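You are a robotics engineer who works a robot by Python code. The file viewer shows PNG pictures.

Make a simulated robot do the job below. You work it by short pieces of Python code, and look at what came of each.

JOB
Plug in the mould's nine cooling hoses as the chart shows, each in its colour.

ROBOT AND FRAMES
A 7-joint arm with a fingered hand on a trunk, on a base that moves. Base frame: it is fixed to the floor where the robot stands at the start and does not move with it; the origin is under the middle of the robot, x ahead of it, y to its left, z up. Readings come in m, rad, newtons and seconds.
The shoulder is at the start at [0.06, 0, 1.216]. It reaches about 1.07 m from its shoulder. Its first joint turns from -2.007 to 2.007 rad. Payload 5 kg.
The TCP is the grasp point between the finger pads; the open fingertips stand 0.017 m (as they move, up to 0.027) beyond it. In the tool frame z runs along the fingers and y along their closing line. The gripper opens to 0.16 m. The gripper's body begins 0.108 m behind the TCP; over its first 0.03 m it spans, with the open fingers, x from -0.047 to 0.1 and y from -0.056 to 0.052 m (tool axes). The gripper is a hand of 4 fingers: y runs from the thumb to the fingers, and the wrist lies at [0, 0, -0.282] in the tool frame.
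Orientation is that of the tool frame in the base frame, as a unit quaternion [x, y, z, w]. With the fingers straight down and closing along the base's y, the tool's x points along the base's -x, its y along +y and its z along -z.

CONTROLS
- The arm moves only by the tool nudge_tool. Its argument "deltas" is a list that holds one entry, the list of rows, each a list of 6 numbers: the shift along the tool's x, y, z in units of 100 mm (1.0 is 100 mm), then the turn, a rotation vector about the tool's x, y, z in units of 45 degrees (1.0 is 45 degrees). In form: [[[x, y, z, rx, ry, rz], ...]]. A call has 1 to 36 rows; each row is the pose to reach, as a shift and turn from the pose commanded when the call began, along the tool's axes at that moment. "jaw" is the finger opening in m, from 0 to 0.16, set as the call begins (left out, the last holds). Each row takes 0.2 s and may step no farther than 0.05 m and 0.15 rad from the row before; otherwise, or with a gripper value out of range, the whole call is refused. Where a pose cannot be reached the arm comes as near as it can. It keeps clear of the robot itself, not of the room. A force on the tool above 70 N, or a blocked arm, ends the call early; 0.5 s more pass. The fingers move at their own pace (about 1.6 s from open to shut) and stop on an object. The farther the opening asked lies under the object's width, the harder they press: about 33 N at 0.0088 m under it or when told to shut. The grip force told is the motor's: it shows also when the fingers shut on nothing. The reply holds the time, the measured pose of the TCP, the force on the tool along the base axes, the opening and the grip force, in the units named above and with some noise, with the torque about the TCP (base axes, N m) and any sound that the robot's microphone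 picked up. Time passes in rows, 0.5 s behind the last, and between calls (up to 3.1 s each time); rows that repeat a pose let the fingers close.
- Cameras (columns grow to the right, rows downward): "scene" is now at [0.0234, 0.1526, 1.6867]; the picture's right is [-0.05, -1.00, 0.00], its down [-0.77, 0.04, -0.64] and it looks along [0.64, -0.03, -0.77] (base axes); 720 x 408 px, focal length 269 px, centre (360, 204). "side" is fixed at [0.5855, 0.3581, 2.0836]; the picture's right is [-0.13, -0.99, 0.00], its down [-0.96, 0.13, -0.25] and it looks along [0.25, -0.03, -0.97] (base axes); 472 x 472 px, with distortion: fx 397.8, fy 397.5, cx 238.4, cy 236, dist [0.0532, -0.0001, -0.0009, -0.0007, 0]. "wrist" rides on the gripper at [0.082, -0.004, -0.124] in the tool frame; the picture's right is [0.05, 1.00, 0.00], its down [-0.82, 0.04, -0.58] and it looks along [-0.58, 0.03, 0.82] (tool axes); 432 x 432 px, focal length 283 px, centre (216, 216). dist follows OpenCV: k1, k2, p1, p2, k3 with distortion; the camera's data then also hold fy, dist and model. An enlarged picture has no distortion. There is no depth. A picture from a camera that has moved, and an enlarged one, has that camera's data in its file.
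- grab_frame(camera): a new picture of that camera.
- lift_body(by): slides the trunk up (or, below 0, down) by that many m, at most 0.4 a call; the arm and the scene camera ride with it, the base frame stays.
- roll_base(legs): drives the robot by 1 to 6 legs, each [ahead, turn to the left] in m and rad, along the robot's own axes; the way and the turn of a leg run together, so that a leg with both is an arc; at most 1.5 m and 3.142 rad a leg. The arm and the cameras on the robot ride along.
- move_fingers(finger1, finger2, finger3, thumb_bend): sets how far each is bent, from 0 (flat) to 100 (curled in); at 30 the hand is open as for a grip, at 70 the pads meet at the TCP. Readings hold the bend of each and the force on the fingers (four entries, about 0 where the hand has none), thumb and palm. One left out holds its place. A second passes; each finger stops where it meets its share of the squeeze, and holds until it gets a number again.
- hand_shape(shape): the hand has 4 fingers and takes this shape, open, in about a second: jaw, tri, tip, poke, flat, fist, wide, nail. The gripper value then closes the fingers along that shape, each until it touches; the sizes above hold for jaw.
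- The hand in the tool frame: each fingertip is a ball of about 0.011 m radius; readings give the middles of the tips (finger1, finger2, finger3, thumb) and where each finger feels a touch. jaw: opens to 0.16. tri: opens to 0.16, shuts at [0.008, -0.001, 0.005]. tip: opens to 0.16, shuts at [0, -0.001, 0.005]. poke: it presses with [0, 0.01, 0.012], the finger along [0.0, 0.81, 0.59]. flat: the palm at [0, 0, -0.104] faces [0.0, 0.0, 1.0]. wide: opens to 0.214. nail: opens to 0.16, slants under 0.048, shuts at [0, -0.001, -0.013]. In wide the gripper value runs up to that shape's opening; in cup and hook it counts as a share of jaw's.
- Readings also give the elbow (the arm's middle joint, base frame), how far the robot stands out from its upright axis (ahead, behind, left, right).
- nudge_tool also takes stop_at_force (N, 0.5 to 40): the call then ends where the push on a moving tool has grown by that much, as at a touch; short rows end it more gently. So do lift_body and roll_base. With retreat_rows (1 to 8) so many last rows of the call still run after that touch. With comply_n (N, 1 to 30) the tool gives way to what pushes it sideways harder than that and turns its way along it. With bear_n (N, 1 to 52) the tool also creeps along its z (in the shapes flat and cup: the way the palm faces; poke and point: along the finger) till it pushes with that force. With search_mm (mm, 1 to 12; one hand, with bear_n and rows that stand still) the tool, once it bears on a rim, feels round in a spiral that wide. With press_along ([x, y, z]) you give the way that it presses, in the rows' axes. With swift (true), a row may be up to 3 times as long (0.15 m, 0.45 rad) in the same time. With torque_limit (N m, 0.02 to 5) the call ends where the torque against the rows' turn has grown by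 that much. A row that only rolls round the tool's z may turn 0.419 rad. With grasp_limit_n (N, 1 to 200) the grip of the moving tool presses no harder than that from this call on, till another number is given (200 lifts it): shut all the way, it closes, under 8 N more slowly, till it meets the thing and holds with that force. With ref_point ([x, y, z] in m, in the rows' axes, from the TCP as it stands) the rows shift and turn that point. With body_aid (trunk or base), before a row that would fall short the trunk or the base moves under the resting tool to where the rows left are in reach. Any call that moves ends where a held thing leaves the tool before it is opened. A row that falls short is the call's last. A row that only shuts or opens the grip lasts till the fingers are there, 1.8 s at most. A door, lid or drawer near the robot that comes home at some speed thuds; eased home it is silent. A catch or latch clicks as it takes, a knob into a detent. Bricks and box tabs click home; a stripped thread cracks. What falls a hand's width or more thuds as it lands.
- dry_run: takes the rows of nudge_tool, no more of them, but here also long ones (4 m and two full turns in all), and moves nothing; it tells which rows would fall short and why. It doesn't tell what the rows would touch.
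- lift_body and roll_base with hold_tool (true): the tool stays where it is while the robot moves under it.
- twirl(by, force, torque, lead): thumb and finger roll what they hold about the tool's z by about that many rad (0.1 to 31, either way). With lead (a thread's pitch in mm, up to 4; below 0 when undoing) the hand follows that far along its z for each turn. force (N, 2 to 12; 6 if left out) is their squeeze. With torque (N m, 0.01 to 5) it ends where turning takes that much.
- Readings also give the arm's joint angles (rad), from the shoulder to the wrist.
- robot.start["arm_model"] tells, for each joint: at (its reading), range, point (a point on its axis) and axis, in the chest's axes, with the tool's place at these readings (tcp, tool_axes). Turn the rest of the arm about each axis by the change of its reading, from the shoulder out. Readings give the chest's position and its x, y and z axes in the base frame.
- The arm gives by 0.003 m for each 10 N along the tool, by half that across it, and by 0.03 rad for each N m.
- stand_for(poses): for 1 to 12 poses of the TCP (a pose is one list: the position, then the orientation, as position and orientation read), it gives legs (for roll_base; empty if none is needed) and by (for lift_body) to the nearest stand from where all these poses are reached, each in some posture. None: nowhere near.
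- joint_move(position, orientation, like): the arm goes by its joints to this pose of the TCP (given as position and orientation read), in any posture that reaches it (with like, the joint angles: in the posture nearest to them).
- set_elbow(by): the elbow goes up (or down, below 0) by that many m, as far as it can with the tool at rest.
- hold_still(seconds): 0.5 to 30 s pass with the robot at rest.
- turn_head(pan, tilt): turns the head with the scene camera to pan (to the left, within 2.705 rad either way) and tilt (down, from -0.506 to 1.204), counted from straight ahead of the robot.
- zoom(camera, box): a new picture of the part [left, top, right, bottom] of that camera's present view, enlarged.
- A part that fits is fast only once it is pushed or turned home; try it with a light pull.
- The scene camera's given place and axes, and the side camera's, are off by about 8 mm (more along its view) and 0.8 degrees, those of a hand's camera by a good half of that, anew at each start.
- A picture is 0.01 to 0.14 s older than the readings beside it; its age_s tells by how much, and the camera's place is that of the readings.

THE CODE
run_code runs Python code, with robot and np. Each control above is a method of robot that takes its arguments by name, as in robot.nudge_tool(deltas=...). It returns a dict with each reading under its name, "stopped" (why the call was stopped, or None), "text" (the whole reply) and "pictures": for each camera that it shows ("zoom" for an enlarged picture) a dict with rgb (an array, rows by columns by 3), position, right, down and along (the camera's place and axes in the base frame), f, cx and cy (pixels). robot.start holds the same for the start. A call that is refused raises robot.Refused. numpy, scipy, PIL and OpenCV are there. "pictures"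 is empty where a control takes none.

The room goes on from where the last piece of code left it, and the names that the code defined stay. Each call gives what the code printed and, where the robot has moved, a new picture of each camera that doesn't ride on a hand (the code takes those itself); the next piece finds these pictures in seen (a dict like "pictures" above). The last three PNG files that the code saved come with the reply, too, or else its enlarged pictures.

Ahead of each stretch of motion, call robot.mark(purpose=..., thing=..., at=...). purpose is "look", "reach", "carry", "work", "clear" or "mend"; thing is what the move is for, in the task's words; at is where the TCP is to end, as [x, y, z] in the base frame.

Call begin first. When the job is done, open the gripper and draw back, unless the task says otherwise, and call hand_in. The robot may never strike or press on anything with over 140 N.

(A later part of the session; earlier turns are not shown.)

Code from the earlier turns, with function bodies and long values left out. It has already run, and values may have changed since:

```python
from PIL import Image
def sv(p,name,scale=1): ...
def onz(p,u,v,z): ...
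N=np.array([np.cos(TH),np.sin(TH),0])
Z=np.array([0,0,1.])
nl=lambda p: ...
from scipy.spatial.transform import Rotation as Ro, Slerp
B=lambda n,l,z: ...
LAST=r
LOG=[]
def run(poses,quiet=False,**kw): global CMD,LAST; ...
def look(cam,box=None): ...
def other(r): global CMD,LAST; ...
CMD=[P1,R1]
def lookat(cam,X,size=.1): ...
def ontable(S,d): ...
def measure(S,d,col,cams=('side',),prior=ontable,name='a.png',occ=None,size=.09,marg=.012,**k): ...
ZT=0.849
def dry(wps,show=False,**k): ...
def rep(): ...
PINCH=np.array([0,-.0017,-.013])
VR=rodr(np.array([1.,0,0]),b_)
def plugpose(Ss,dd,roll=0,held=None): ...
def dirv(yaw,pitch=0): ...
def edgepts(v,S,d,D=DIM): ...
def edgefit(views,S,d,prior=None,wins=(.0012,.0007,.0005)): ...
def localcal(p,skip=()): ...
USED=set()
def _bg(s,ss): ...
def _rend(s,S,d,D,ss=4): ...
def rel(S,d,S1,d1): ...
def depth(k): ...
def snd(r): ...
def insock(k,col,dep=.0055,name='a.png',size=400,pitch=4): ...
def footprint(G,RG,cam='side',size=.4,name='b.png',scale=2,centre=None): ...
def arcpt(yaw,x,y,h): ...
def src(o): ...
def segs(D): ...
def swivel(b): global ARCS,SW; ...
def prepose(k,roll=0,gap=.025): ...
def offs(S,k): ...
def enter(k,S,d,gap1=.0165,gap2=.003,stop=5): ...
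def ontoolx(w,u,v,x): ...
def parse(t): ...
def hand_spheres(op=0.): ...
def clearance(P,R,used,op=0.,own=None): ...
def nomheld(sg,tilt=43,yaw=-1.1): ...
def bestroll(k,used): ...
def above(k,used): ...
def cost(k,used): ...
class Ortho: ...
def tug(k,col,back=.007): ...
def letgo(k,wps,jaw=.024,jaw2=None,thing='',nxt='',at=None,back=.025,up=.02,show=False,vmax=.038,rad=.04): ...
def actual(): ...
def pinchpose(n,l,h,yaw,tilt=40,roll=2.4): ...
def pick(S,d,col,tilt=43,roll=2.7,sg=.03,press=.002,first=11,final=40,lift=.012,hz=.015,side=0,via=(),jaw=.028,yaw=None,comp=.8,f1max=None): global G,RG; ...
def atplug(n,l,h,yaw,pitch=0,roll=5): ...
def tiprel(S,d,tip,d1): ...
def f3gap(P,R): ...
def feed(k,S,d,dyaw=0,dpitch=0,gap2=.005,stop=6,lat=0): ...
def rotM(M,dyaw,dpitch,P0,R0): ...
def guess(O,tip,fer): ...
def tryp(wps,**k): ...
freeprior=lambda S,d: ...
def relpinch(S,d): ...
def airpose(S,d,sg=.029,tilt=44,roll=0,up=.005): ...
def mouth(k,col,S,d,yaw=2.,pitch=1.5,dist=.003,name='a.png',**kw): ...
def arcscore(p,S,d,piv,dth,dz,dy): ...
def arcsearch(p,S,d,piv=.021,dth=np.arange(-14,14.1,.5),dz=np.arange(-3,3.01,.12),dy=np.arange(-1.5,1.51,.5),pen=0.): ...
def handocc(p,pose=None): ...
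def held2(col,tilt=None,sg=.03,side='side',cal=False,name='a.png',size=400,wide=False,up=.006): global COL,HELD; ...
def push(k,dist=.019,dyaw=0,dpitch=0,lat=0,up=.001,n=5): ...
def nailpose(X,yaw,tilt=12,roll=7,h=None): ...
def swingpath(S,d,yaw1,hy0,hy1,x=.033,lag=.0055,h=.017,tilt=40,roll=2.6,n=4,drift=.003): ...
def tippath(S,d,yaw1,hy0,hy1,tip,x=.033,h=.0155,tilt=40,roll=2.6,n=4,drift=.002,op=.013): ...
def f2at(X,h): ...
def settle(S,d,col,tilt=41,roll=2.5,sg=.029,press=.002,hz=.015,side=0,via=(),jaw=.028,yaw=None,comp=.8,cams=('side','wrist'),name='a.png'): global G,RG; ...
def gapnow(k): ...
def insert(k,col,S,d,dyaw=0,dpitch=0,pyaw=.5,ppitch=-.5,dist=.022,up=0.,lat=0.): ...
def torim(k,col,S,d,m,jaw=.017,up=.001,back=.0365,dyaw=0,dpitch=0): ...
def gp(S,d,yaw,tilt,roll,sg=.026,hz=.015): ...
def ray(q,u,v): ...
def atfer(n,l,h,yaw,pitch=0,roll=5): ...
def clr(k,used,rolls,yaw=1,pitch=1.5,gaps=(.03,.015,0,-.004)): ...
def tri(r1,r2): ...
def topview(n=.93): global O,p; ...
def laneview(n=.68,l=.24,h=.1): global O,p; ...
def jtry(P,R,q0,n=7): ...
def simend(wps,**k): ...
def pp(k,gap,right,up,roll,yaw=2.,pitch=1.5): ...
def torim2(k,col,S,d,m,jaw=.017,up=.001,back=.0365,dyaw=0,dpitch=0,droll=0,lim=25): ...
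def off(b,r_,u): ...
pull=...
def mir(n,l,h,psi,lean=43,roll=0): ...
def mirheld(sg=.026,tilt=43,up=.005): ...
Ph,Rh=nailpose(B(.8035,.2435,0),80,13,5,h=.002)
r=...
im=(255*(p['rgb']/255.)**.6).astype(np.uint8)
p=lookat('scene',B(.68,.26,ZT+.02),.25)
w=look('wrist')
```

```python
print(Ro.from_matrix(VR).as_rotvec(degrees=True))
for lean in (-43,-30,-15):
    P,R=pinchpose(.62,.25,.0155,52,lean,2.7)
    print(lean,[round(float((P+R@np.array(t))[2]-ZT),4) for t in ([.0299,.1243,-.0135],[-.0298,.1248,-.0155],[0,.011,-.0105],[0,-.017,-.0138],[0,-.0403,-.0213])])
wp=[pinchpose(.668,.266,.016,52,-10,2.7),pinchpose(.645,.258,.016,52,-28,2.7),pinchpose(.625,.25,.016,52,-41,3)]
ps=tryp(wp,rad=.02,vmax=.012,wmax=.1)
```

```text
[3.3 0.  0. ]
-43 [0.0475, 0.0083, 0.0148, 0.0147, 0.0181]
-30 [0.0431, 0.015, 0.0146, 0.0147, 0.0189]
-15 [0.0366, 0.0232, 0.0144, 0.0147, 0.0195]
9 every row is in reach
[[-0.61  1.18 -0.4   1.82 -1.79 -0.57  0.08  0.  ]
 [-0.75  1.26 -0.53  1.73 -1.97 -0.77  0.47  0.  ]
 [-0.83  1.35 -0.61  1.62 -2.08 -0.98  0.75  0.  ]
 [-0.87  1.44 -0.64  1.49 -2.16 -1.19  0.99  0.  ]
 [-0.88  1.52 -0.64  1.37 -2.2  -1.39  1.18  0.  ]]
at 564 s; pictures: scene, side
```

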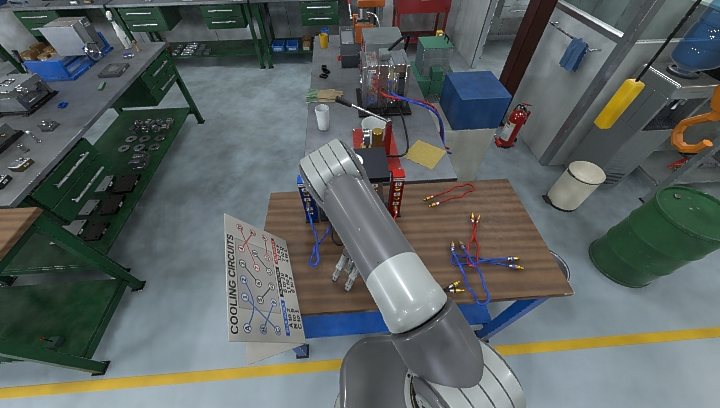

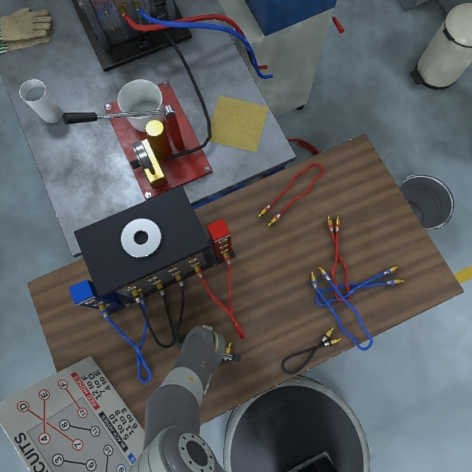

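```python
robot.mark(purpose='reach',thing='free plug of black hose 11-8',at=pinchpose(.60,.245,.016,52,-43,4.2)[0].tolist())
P0,R0=CMD
r=run([(P0,R0)],jaw=.004,quiet=True);rep()
if r['bend'][0]>4: r=other(robot.move_fingers(finger1=0,finger3=0));rep()
print(LAST['finger_gap'],LAST['bend'])
wp=[pinchpose(.668,.266,.0155,52,-10,2.7),pinchpose(.645,.258,.0155,52,-28,3),pinchpose(.625,.25,.0155,52,-41,4.2)]
r=run(dry(wp,rad=.02,vmax=.012,wmax=.1),stop_at_force=5);rep()
O=Ortho(.68,.24,.4);O.show('b.png');sv(look('wrist'),'c.png',1.5)
```

```text
pinch z 0.8682 ff [0.0, 0.1, 0.0, 0.1, 0.0, 0.0] touch None tips [[29.8, 124.3, -14.0], [-0.1, 13.3, -12.0], [-29.7, 124.6, -15.6], [-0.7, -14.5, -12.5]]
0.0043 [2.0, 73.0, 1.0, 60.0]
t 568.4 nl [0.6556 0.2615 0.8544] err [0. 0. 0.] F [ 2.6 -0.2  2.3] T [-0.06 -0.01  0.01] gap 0.0043 grip 0.0 q [-0.82  1.34 -0.6   1.62 -2.06 -0.97  0.72] STOP stopped in row 6: the force on the tool changed by as much as was asked; the commanded pose now lies on the row's line, as far along as the tool got 
 pinch z 0.8677 ff [0.1, 0.0, 0.1, 0.0, 0.1, 0.1] touch None tips [[29.8, 124.3, -14.0], [-0.5, 12.1, -12.1], [-29.7, 124.6, -15.6], [-1.2, -15.0, -13.7]]
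at 569 s; pictures: scene, side, b.png, c.png
```

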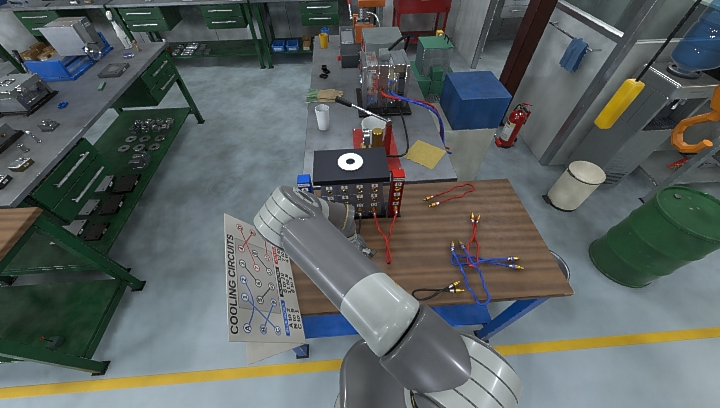

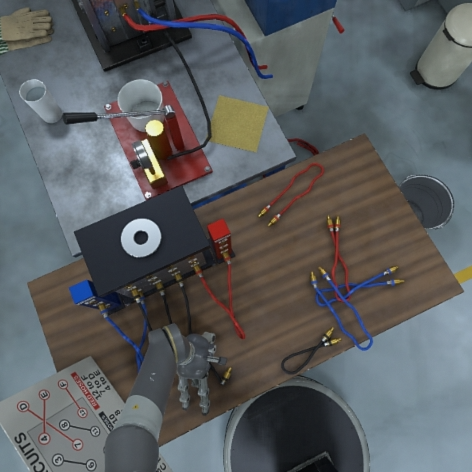

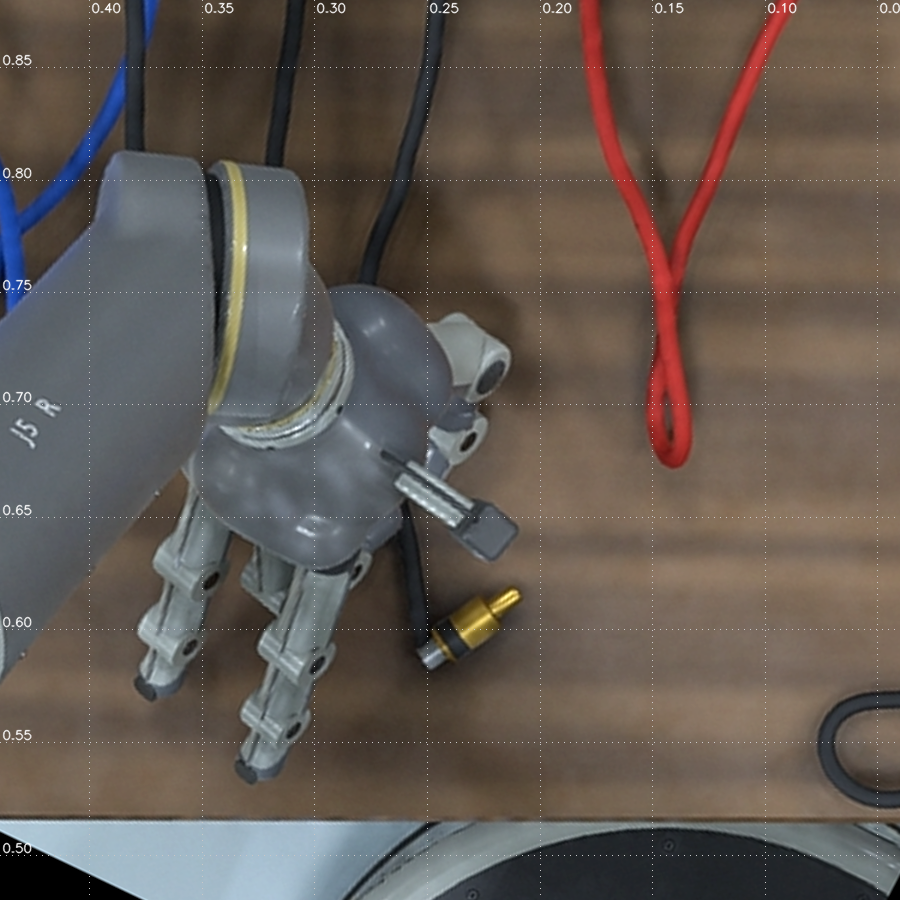

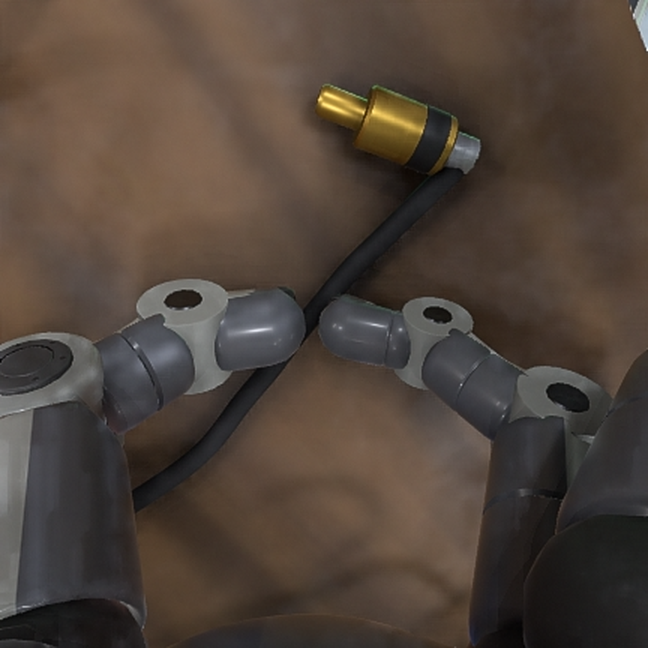

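```python
p=look('wrist',[140,150,270,280]);im=(255*(p['rgb']/255.)**.6).astype(np.uint8);Image.fromarray(im).resize((700,700),Image.LANCZOS).save('a.png')
p=lookat('scene',B(.72,.26,ZT+.02),.3);sv(p,'b.png')
print(LAST['text']);P,R=actual();print(nl(P+R@PINCH), np.degrees(np.arccos(-R[2,2])))
w=look('wrist')
for u,v in [(318,100),(470,160),(410,210),(345,275),(310,315),(262,380),(205,450),(140,500)]:
    X=onz(w,u/1.5,v/1.5,ZT+.007);print(nl(X).round(4),(R.T@(X-P)*1e3).round(1))
```

```text
time: 568.4
position: [0.5427, 0.4513, 0.8544]
orientation: [-0.562, 0.809, -0.046, -0.164]
force: [2.5, 0.6, 2.3]
wrist_torque: [-0.05, -0.03, 0.01]
finger_gap: 0.0043
grasp_force: 0.0
shape: nail
bend: [2.0, 74.0, 1.0, 60.0]
finger forces: [0.1, 0.0, 0.1, 0.0, 0.1, 0.1]
fingertips: [[0.0298, 0.1243, -0.014], [-0.0005, 0.0121, -0.0121], [-0.0297, 0.1246, -0.0156], [-0.0012, -0.015, -0.0137]]
joint angles: [-0.817, 1.339, -0.602, 1.62, -2.059, -0.967, 0.719]
elbow: [0.3598, 0.5359, 1.4312]
joints allow a turn about the tool's z of: [2.269, -4.189]
trunk travel left (down, up): [-0.984, 0.006]
robot x, y, heading: [0.1153, 0.1833, 0.3]
stands out: [0.628, 0.302, 0.35, 0.345]
chest position: [0.1153, 0.1844, 1.3747]
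chest axes: [[0.9553, 0.2958, -0.0003], [-0.2958, 0.9553, -0.0006], [0.0001, 0.0007, 1.0]]
head pan, tilt: [-0.051, 0.876]
stopped in row 6: the force on the tool changed by as much as was asked; the commanded pose now lies on the row's line, as far along as the tool got
[0.6615 0.2615 0.8662] 19.546335407305698
[0.6177 0.2097 0.856 ] [60.9 -1.9 18.3]
[0.5876 0.2521 0.856 ] [46.4 48.  19.2]
[0.6121 0.2533 0.856 ] [31.3 30.  12. ]
[0.6418 0.2578 0.856 ] [10.9 10.   2.9]
[0.6596 0.2617 0.856 ] [-2.3 -1.2 -2.8]
[0.6874 0.2703 0.856 ] [-24.8 -17.1 -12.2]
[0.721  0.2791 0.856 ] [-50.8 -37.4 -23.3]
[0.7531 0.2798 0.856 ] [-69.8 -61.5 -32.4]
at 569 s; pictures: a.png, b.png
```

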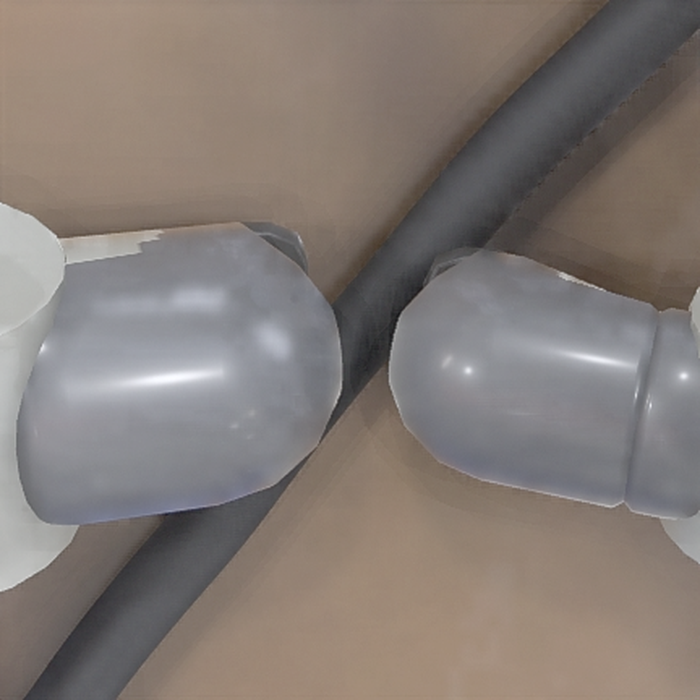

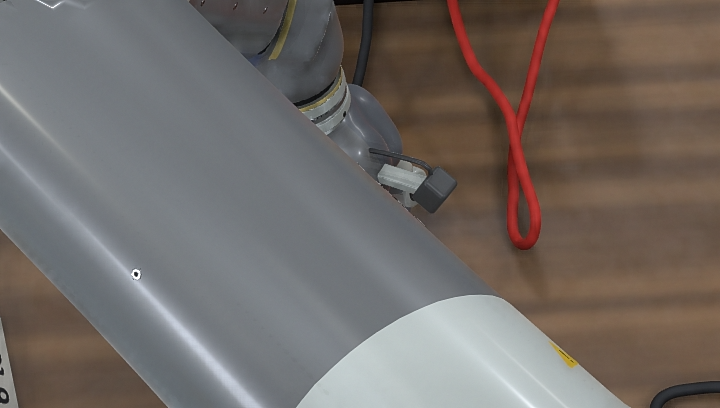

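```python
import re,ast
def prs(t):
    d={}
    for l in t.split('\n'):
        if ': ' in l:
            k,v=l.split(': ',1)
            try: d[k]=ast.literal_eval(v.replace(' -,',' None,').replace('[-,','[None,').replace(' -]',' None]'))
            except Exception: d[k]=v
    return d
for t in LOG:
    d=prs(t)
    if 'finger_gap' not in d: continue
    tc=d.get('touch')
    th=tc[3] if isinstance(tc,list) else None
    if (d['finger_gap']<.007 and d['time']>100) or (th and th[2]<-.022): print(d['time'],nl(np.array(d['position'])).round(3),d['finger_gap'],d['grasp_force'],d['finger forces'],np.round(d['force'],1),th)
```

```text
209.8 [0.89  0.361 0.903] 0.0062 9.2 [0.1, 13.4, 0.0, 0.0, 12.1, 0.0] [-0.6  1.9  0.1] [-0.0061, -0.0098, -0.0035]
253.8 [0.831 0.066 0.868] 0.0054 33.0 [4.1, 26.4, 0.0, 0.0, 27.0, 0.0] [-2.3  0.2  3.7] [-0.0047, -0.0105, -0.0017]
254.3 [0.831 0.067 0.868] 0.005 33.4 [4.4, 26.5, 0.0, 0.0, 27.3, 0.1] [-1.7 -0.2  4.5] [-0.0049, -0.0109, -0.0018]
278.3 [0.762 0.39  0.872] 0.0057 25.1 [3.9, 21.2, 0.0, 0.1, 21.1, 0.0] [-1.9 -1.3  1.7] [-0.0002, -0.0108, -0.0009]
297.5 [0.673 0.119 0.85 ] 0.0042 11.0 [0.0, 0.0, 0.1, 0.0, 5.4, 0.0] [ 0.  -1.5  4.9] [0.0063, -0.0189, -0.0015]
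300.5 [0.678 0.131 0.889] 0.0006 4.5 [0.1, 0.1, 0.1, 0.0, 0.1, 0.1] [ 0.6 -1.   0.2] None
304.1 [0.699 0.206 1.093] 0.0 10.9 [0.1, 0.1, 0.0, 0.0, 0.1, 0.1] [ 0.9  0.1 -1.4] None
315.6 [ 0.614 -0.039  0.865] 0.0006 5.2 [0.0, 0.0, 0.1, 0.0, 0.0, 0.1] [0.8 0.3 1.3] None
318.5 [0.561 0.193 0.86 ] 0.0 4.6 [0.0, 0.0, 0.0, 0.0, 0.0, 0.0] [0.2 0.2 1.6] None
334.5 [0.803 0.179 0.867] 0.0069 25.1 [4.2, 20.9, 0.0, 0.1, 20.9, 0.1] [-0.2  2.4  3.3] [0.0021, -0.0107, -0.0018]
380.4 [0.888 0.183 0.907] 0.0045 24.7 [0.0, 18.9, 0.0, 0.1, 23.7, 0.0] [ 0.4 -4.5  0.6] [-0.007, -0.0108, -0.0023]
413.8 [0.658 0.108 0.868] 0.0066 33.1 [3.1, 26.7, 0.0, 0.1, 27.0, 0.1] [-0.7  0.3  1.7] [-0.0006, -0.0104, -0.0046]
563.5 [0.689 0.274 0.856] 0.0001 10.8 [7.5, 0.0, 0.0, 0.1, 0.0, 0.0] [ 4.4 -1.2  7.1] None
566.0 [0.689 0.274 0.857] 0.0043 0.0 [0.0, 0.1, 0.0, 0.1, 0.0, 0.0] [ 0.7  0.  -0.2] None
568.4 [0.656 0.262 0.854] 0.0043 0.0 [0.1, 0.0, 0.1, 0.0, 0.1, 0.1] [2.5 0.6 2.3] None
at 569 s; pictures: none, as the robot has not moved
```

```python
wp=[pinchpose(.664,.26,.0175,42,-21,2.7),pinchpose(.666,.255,.0165,26,-24,2.7),pinchpose(.666,.253,.0145,20,-25,2.7)]
ps=tryp(wp,rad=.02,vmax=.012,wmax=.1)
r=run(dry(wp,rad=.02,vmax=.012,wmax=.1));rep()
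O=Ortho(.68,.24,.4);O.show('b.png');sv(look('wrist'),'c.png',1.5)
```

```text
6 every row is in reach
[[-0.8   1.35 -0.61  1.59 -2.05 -1.02  0.82  0.  ]
 [-0.76  1.37 -0.61  1.54 -2.02 -1.12  1.01  0.  ]
 [-0.7   1.39 -0.6   1.49 -1.98 -1.19  1.19  0.  ]]
t 570.3 nl [0.6599 0.2532 0.8525] err [ 0.0692 -0.7895  0.5456] F [-0.2 -0.   2.4] T [-0.02 -0.02  0.03] gap 0.0036 grip 0.0 q [-0.68  1.4  -0.6   1.48 -1.95 -1.21  1.25]  
 pinch z 0.8643 ff [0.0, 0.0, 0.0, 0.1, 2.0, 0.0] touch [None, None, None, [-0.0079, -0.0153, -0.0029]] tips [[29.8, 124.3, -14.0], [0.1, 11.9, -11.2], [-29.7, 124.6, -15.6], [-0.5, -14.3, -14.8]]
at 571 s; pictures: scene, side, b.png, c.png
```

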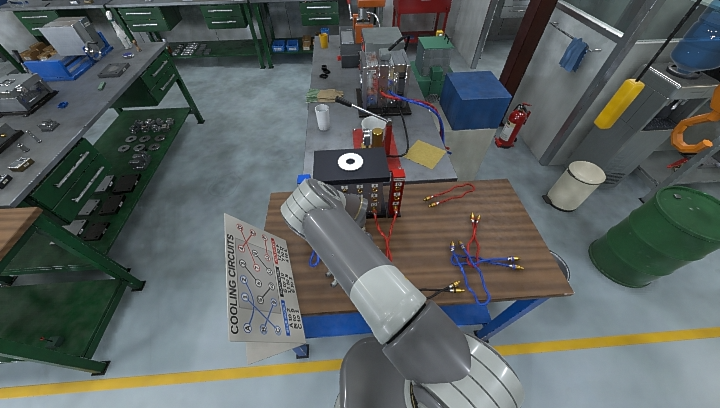

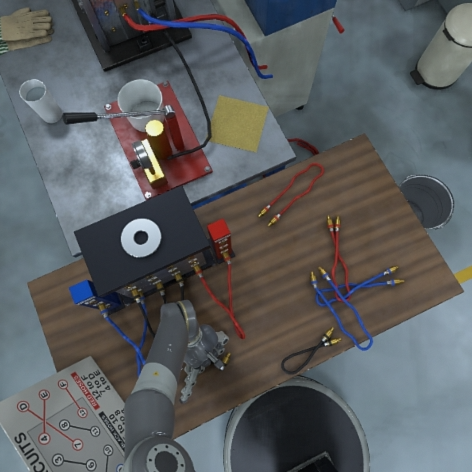

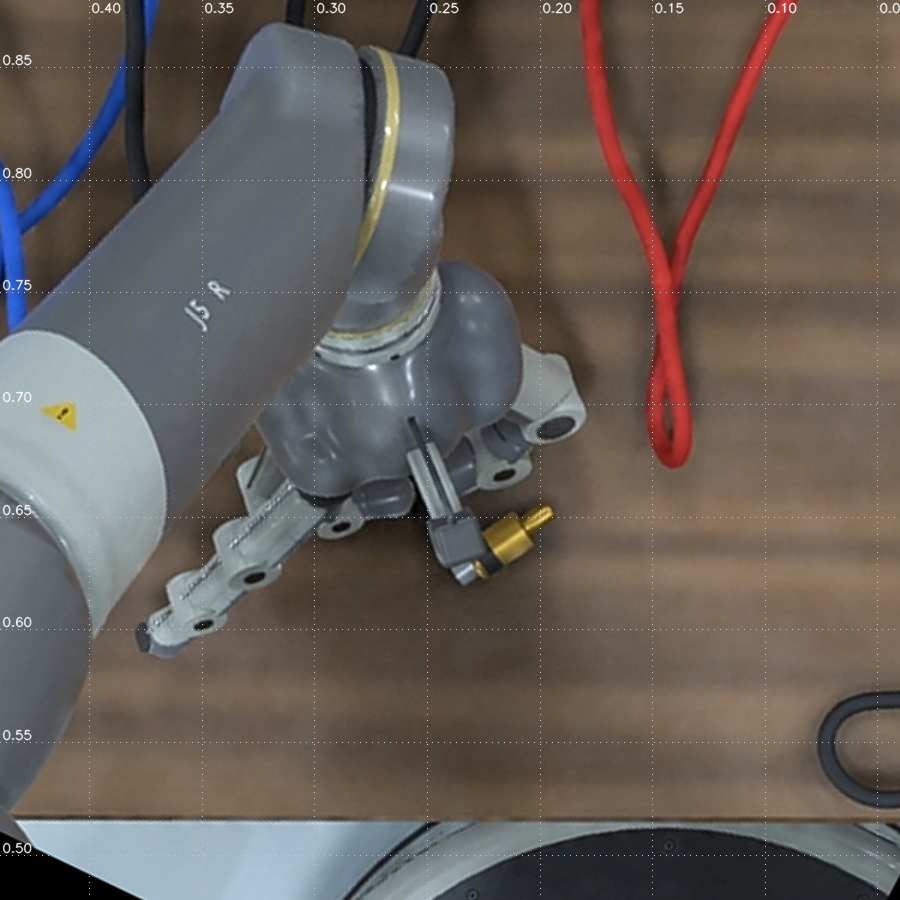

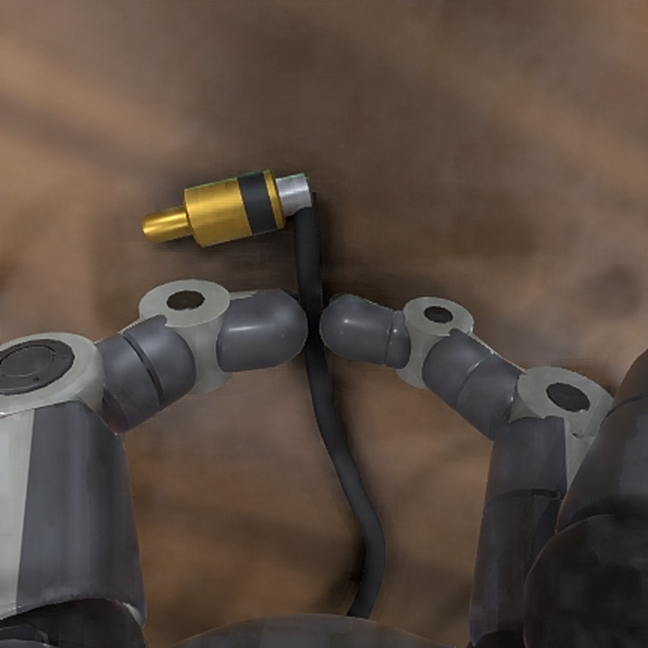

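```python
w=look('wrist');sv(w,'c.png',1.5)
p=look('wrist',[150,150,270,270]);im=(255*(p['rgb']/255.)**.6).astype(np.uint8);Image.fromarray(im).resize((700,700),Image.LANCZOS).save('a.png')
P,R=actual()
for u,v in [(143,228),(310,192),(310,260),(315,340),(330,440),(372,530),(372,580),(360,615)]:
    X=onz(w,u/1.5,v/1.5,ZT+.005);print(nl(X).round(4),(R.T@(X-P)*1e3).round(1))
p=lookat('scene',B(.78,.26,ZT+.02),.3);sv(p,'b.png')
```

```text
[0.655 0.194 0.854] [ 23.5 -54.6   3.7]
[0.6246 0.2393 0.854 ] [34.6 -2.2 14.4]
[0.6451 0.2473 0.854 ] [14.5 -1.1  5.3]
[0.6704 0.2589 0.854 ] [-10.7   1.9  -5.9]
[0.7038 0.2779 0.854 ] [-45.3   9.3 -21. ]
[0.7339 0.3076 0.854 ] [-80.5  28.  -35.2]
[0.7548 0.3164 0.854 ] [-101.1   29.7  -44.5]
[0.7714 0.318  0.854 ] [-115.7   26.   -51.6]
at 571 s; pictures: c.png, a.png, b.png
```

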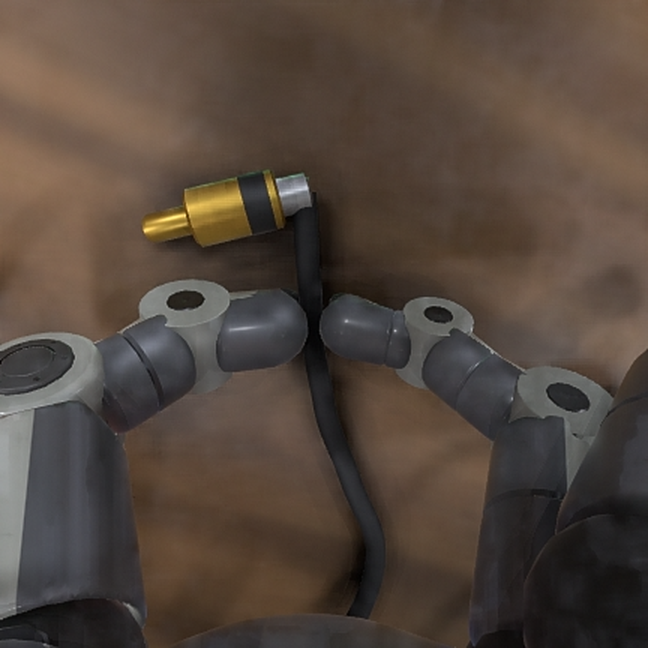

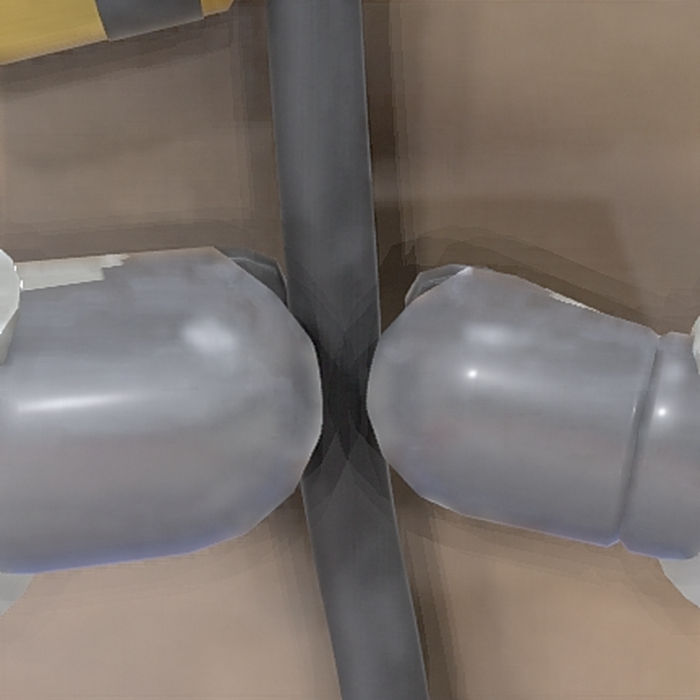

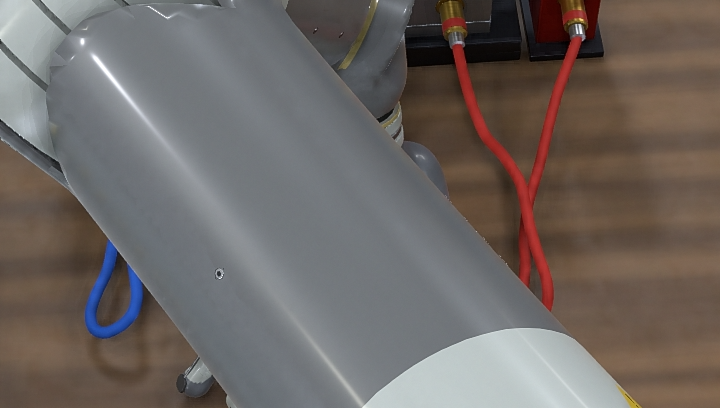

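```python
wp=[pinchpose(.635,.247,.0152,20,-34,3.3),pinchpose(.60,.24,.0155,16,-42,4.3),pinchpose(.585,.24,.0155,14,-43,4.4)]
ps=tryp(wp,rad=.02,vmax=.008,wmax=.1)
r=run(dry(wp,rad=.02,vmax=.008,wmax=.1),jaw=.0105,stop_at_force=3);rep()
O=Ortho(.68,.24,.4);O.show('b.png');sv(look('wrist'),'c.png',1.5)
```

```text
11 every row is in reach
[[-0.67  1.41 -0.59  1.46 -1.97 -1.26  1.29  0.  ]
 [-0.67  1.43 -0.58  1.43 -1.98 -1.34  1.35  0.  ]
 [-0.66  1.45 -0.57  1.41 -1.99 -1.4   1.4   0.  ]
 [-0.64  1.46 -0.55  1.4  -1.99 -1.46  1.45  0.  ]
 [-0.62  1.48 -0.54  1.4  -1.99 -1.51  1.49  0.  ]
 [-0.62  1.47 -0.53  1.43 -1.98 -1.51  1.5   0.  ]]
t 572.4 nl [0.6464 0.2481 0.8544] err [0. 0. 0.] F [ 1.1 -1.7  5.9] T [-0.08 -0.11 -0.05] gap 0.0107 grip 0.0 q [-0.68  1.41 -0.6   1.46 -1.98 -1.29  1.31] STOP stopped in row 3: the force on the tool changed by as much as was asked; the commanded pose now lies on the row's line, as far along as the tool got 
 pinch z 0.8660 ff [0.0, 0.0, 0.0, 0.0, 5.6, 0.0] touch [None, None, None, [-0.0067, -0.0214, -0.002]] tips [[29.8, 124.3, -14.0], [-0.1, 15.0, -10.8], [-29.7, 124.6, -15.6], [0.1, -19.8, -13.7]]
at 572 s; pictures: scene, side, b.png, c.png
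```

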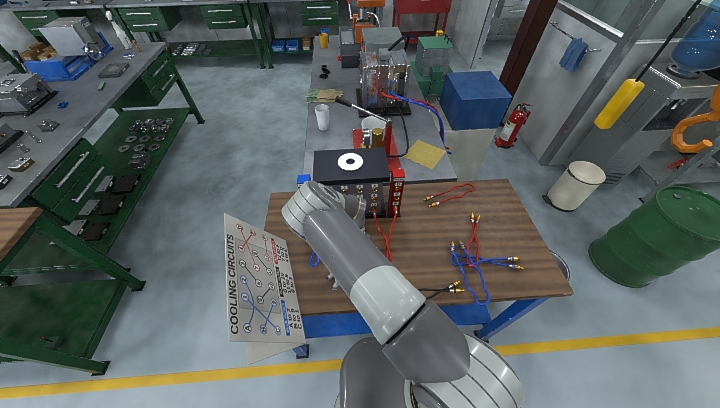

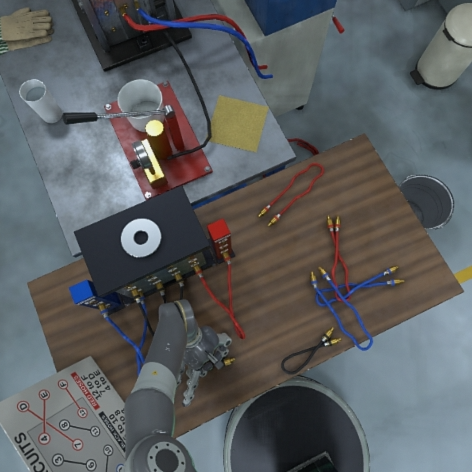

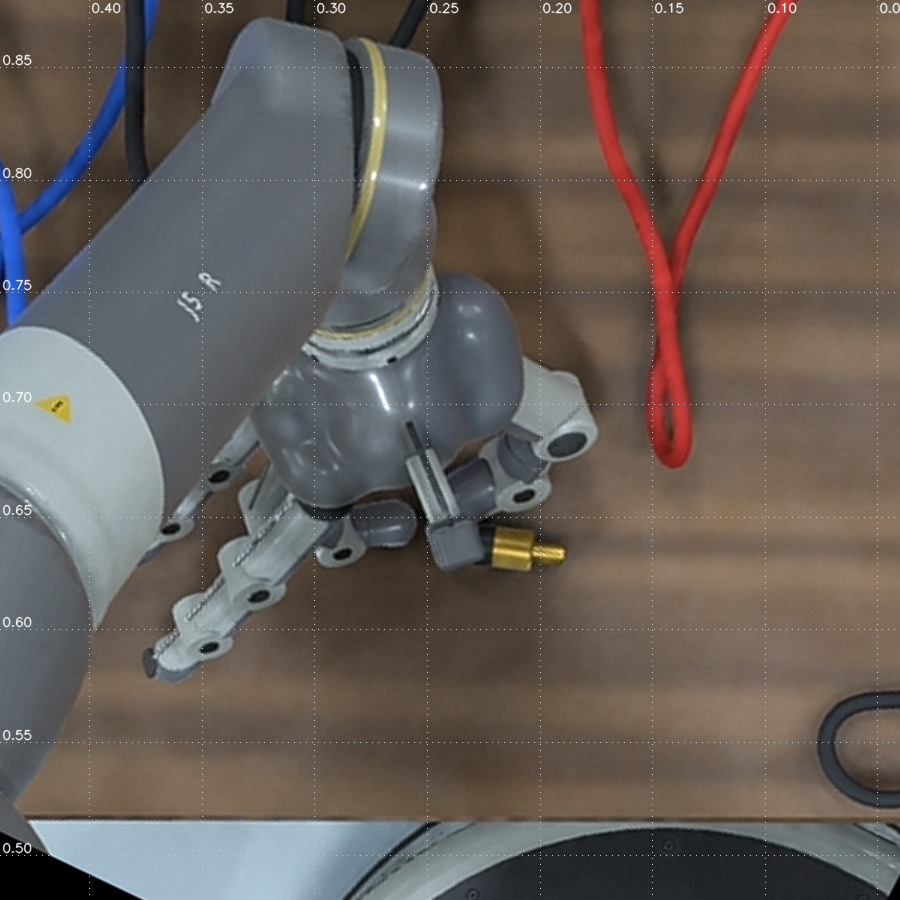

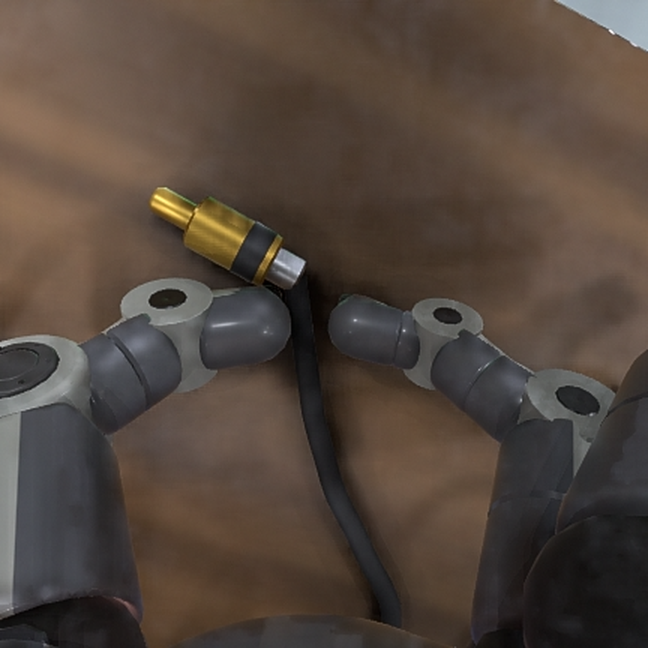

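```python
wp=[pinchpose(.635,.246,.0172,19,-35,3.3),pinchpose(.606,.243,.0172,15,-42,4.0)]
r=run(dry(wp,rad=.02,vmax=.01,wmax=.1));rep()
sv(look('wrist'),'a.png',1.5)
r=run(dry([pinchpose(.582,.241,.0172,12,-43,4.0)],vmax=.004,wmax=.1),stop_at_force=3);rep()
O=Ortho(.62,.24,.25);O.show('b.png');sv(look('wrist'),'c.png',1.5)
```

```text
t 574.0 nl [0.5988 0.2462 0.8557] err [ 1.9205  2.4432 -1.1218] F [1.2 1.1 4.3] T [-0.06 -0.08  0.03] gap 0.011 grip 0.0 q [-0.61  1.48 -0.53  1.37 -1.98 -1.53  1.52]  
 pinch z 0.8656 ff [0.1, 0.8, 0.0, 0.1, 4.8, 0.0] touch [None, [0.0039, 0.0083, -0.0015], None, [-0.0066, -0.0167, -0.0032]] tips [[29.8, 124.3, -14.0], [-0.4, 16.3, -12.4], [-29.7, 124.6, -15.6], [0.7, -16.6, -14.1]]
t 575.8 nl [0.575  0.2452 0.8551] err [ 2.2542  3.0086 -1.8733] F [ 2.7 -0.   4.2] T [-0.04 -0.04  0.  ] gap 0.0107 grip 0.1 q [-0.61  1.47 -0.52  1.44 -1.96 -1.52  1.52]  
 pinch z 0.8661 ff [0.1, 1.2, 0.0, 0.0, 4.5, 0.1] touch [None, [0.0011, 0.0073, -0.0075], None, [-0.0041, -0.0161, -0.0037]] tips [[29.8, 124.3, -14.0], [0.0, 15.9, -9.9], [-29.7, 124.6, -15.6], [-0.6, -17.9, -14.4]]
at 576 s; pictures: scene, side, a.png, b.png, c.png
```

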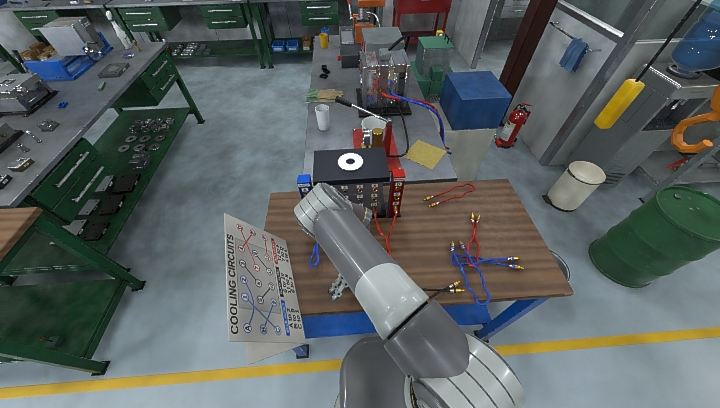

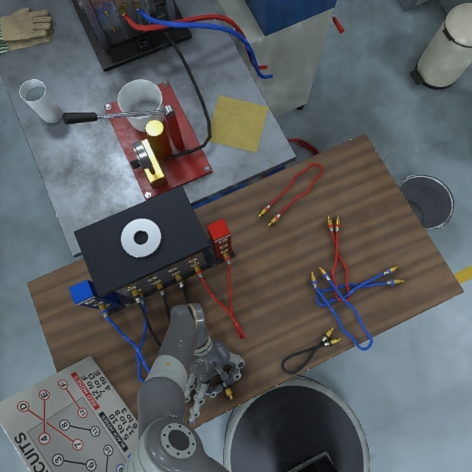

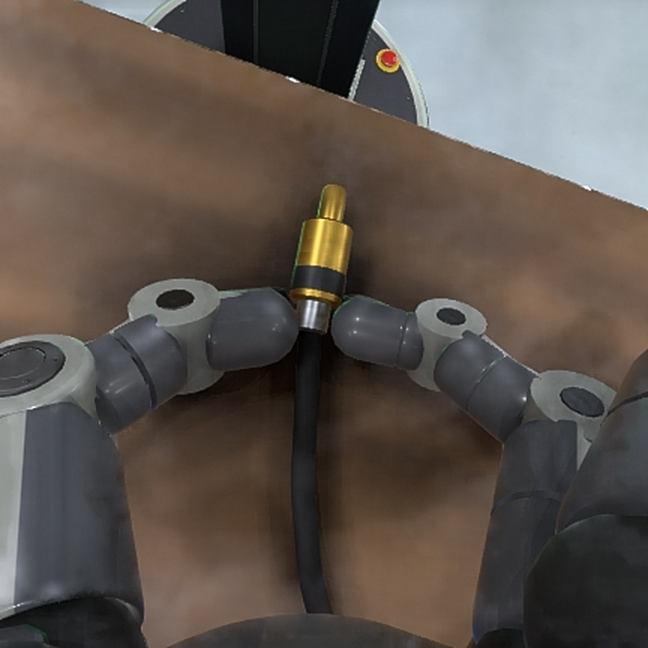

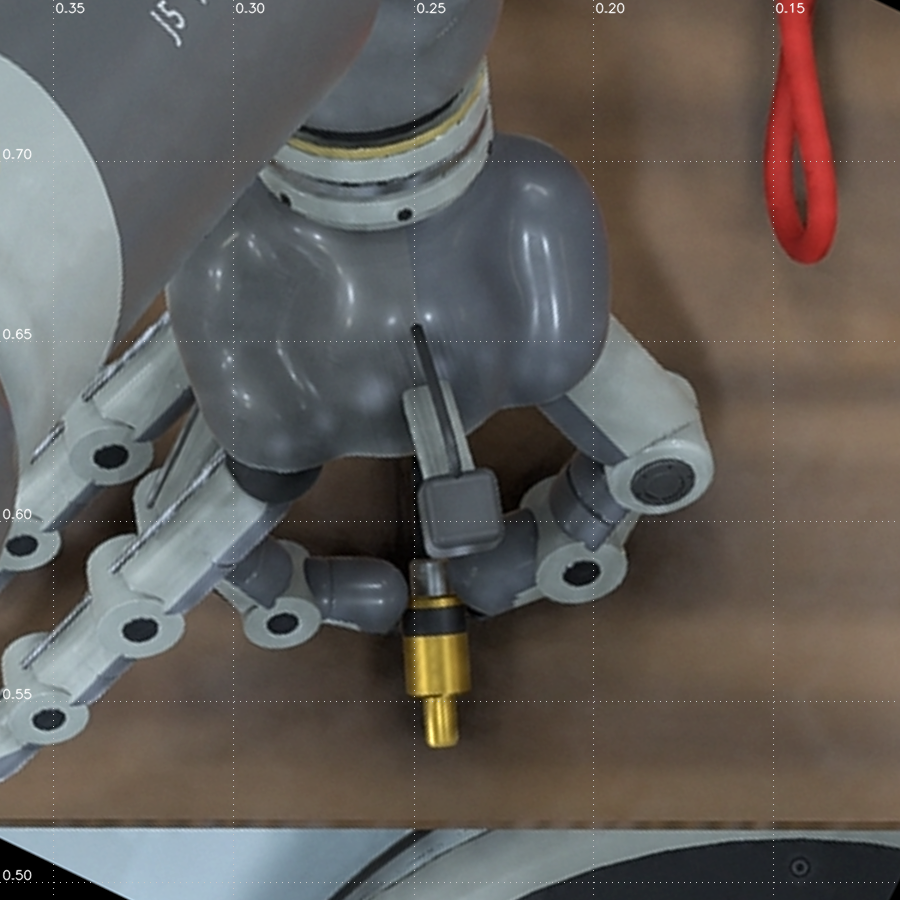

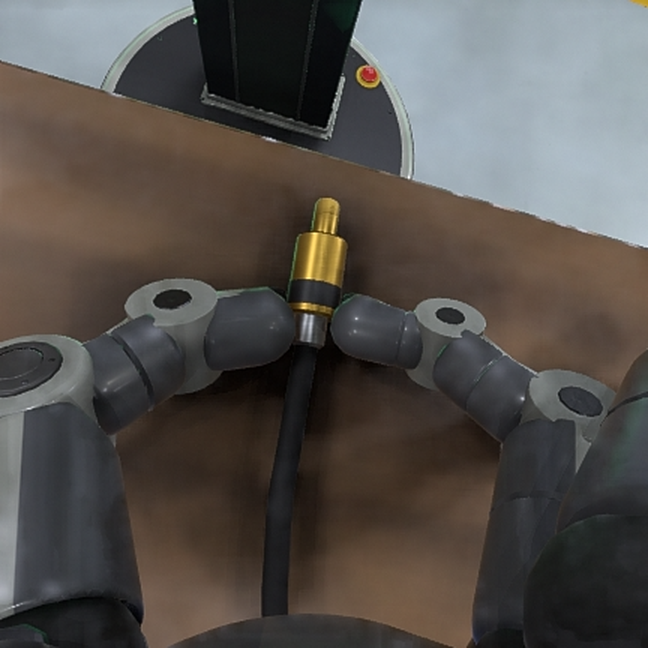

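```python
COL='black'
def mheld(S,d,col,cams=('wrist','side'),prior=ontable,name='a.png'):
    S,d,im=measure(S,d,col,cams=cams,occ=handocc,prior=prior,name=name);relpinch(S,d);return S,d
d=dirv(-174,0);S=B(.551,.2435,ZT+.009)
S,d=mheld(S,d,'black',name='b.png')
r=run(dry([pinchpose(.578,.241,.0172,10,-43,4.0)],vmax=.002,wmax=.05),jaw=.0138,stop_at_force=4);rep()
S,d=mheld(S,d,'black');sv(look('wrist'),'c.png',1.5)
```

```text
plug [0.552  0.2432 0.8581] (-176.1, 0.3) 533
pinch back 32.2 left 1.3 up 7.6 | tilt 43.6 yaw 5.6
t 576.7 nl [0.569  0.2465 0.8555] err [ 0.2198  4.0014 -1.4733] F [1.5 0.2 3. ] T [-0.01  0.   -0.02] gap 0.0151 grip 0.0 q [-0.61  1.46 -0.52  1.46 -1.94 -1.5   1.52]  
 pinch z 0.8657 ff [0.0, 0.1, 0.2, 0.0, 2.4, 0.0] touch [None, None, None, [-0.0079, -0.021, -0.0028]] tips [[29.8, 124.3, -14.0], [0.3, 17.5, -11.5], [-29.7, 124.6, -15.6], [-0.1, -20.1, -14.0]]
plug [0.5851 0.2063 0.858 ] (115.9, 0.0) 232
pinch back -38.0 left -11.3 up 7.7 | tilt 17.1 yaw 70.7
at 579 s; pictures: scene, side, b.png, a.png, c.png
```

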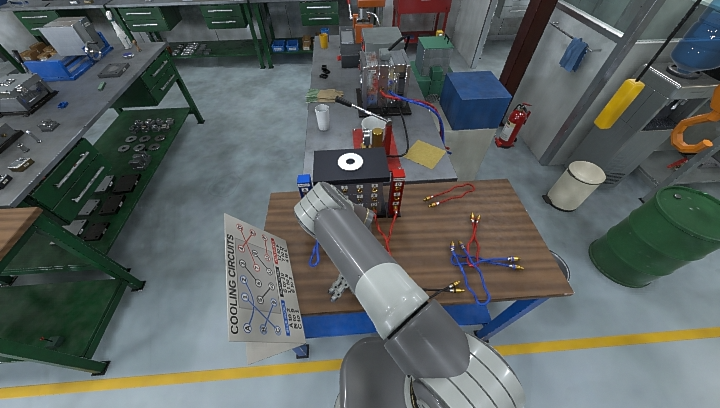

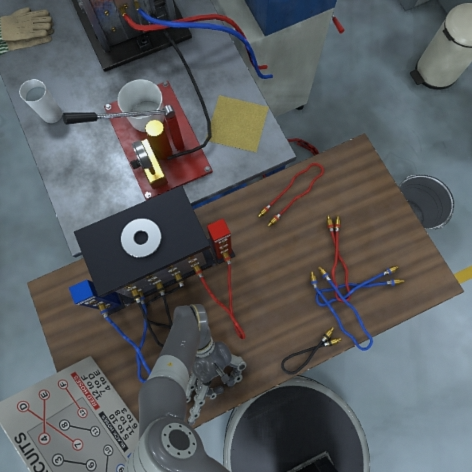

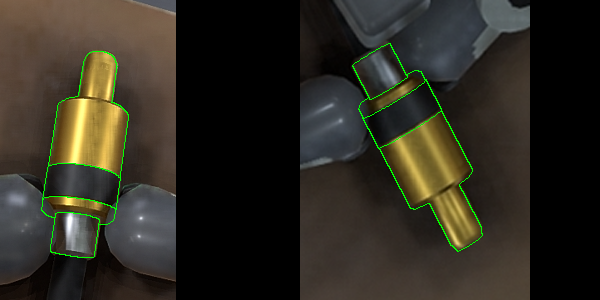

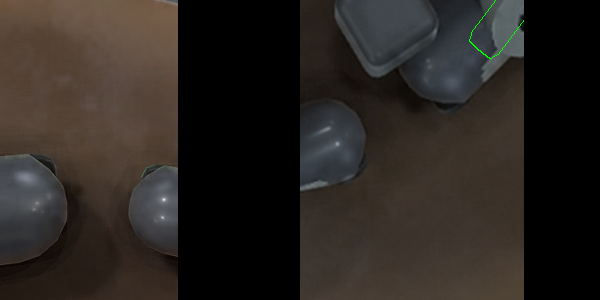

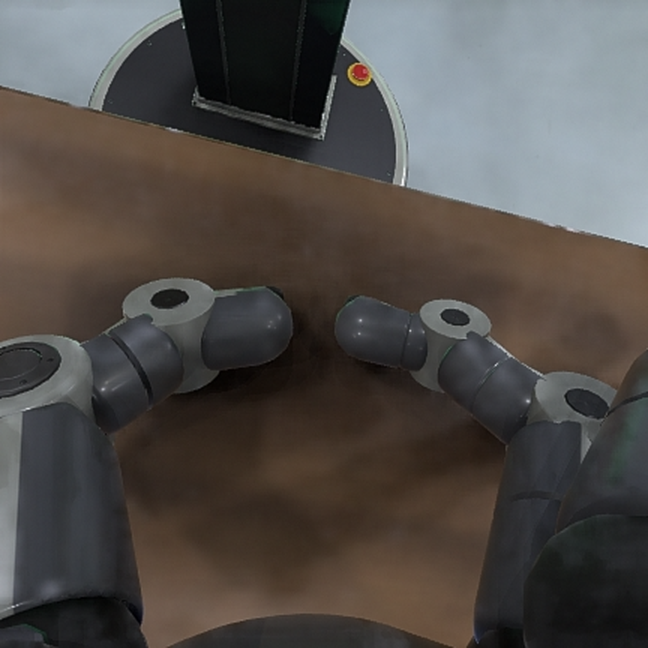

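```python
O=Ortho(.75,.24,.4);O.show('b.png');p=lookat('scene',B(.78,.26,ZT+.02),.35);sv(p,'a.png');sv(look('wrist'),'c.png',1.5);print(LAST['text'].split('\n')[-1], LAST.get('heard'))
```

```text
head pan, tilt: [-0.051, 0.876] None
at 579 s; pictures: b.png, a.png, c.png
```

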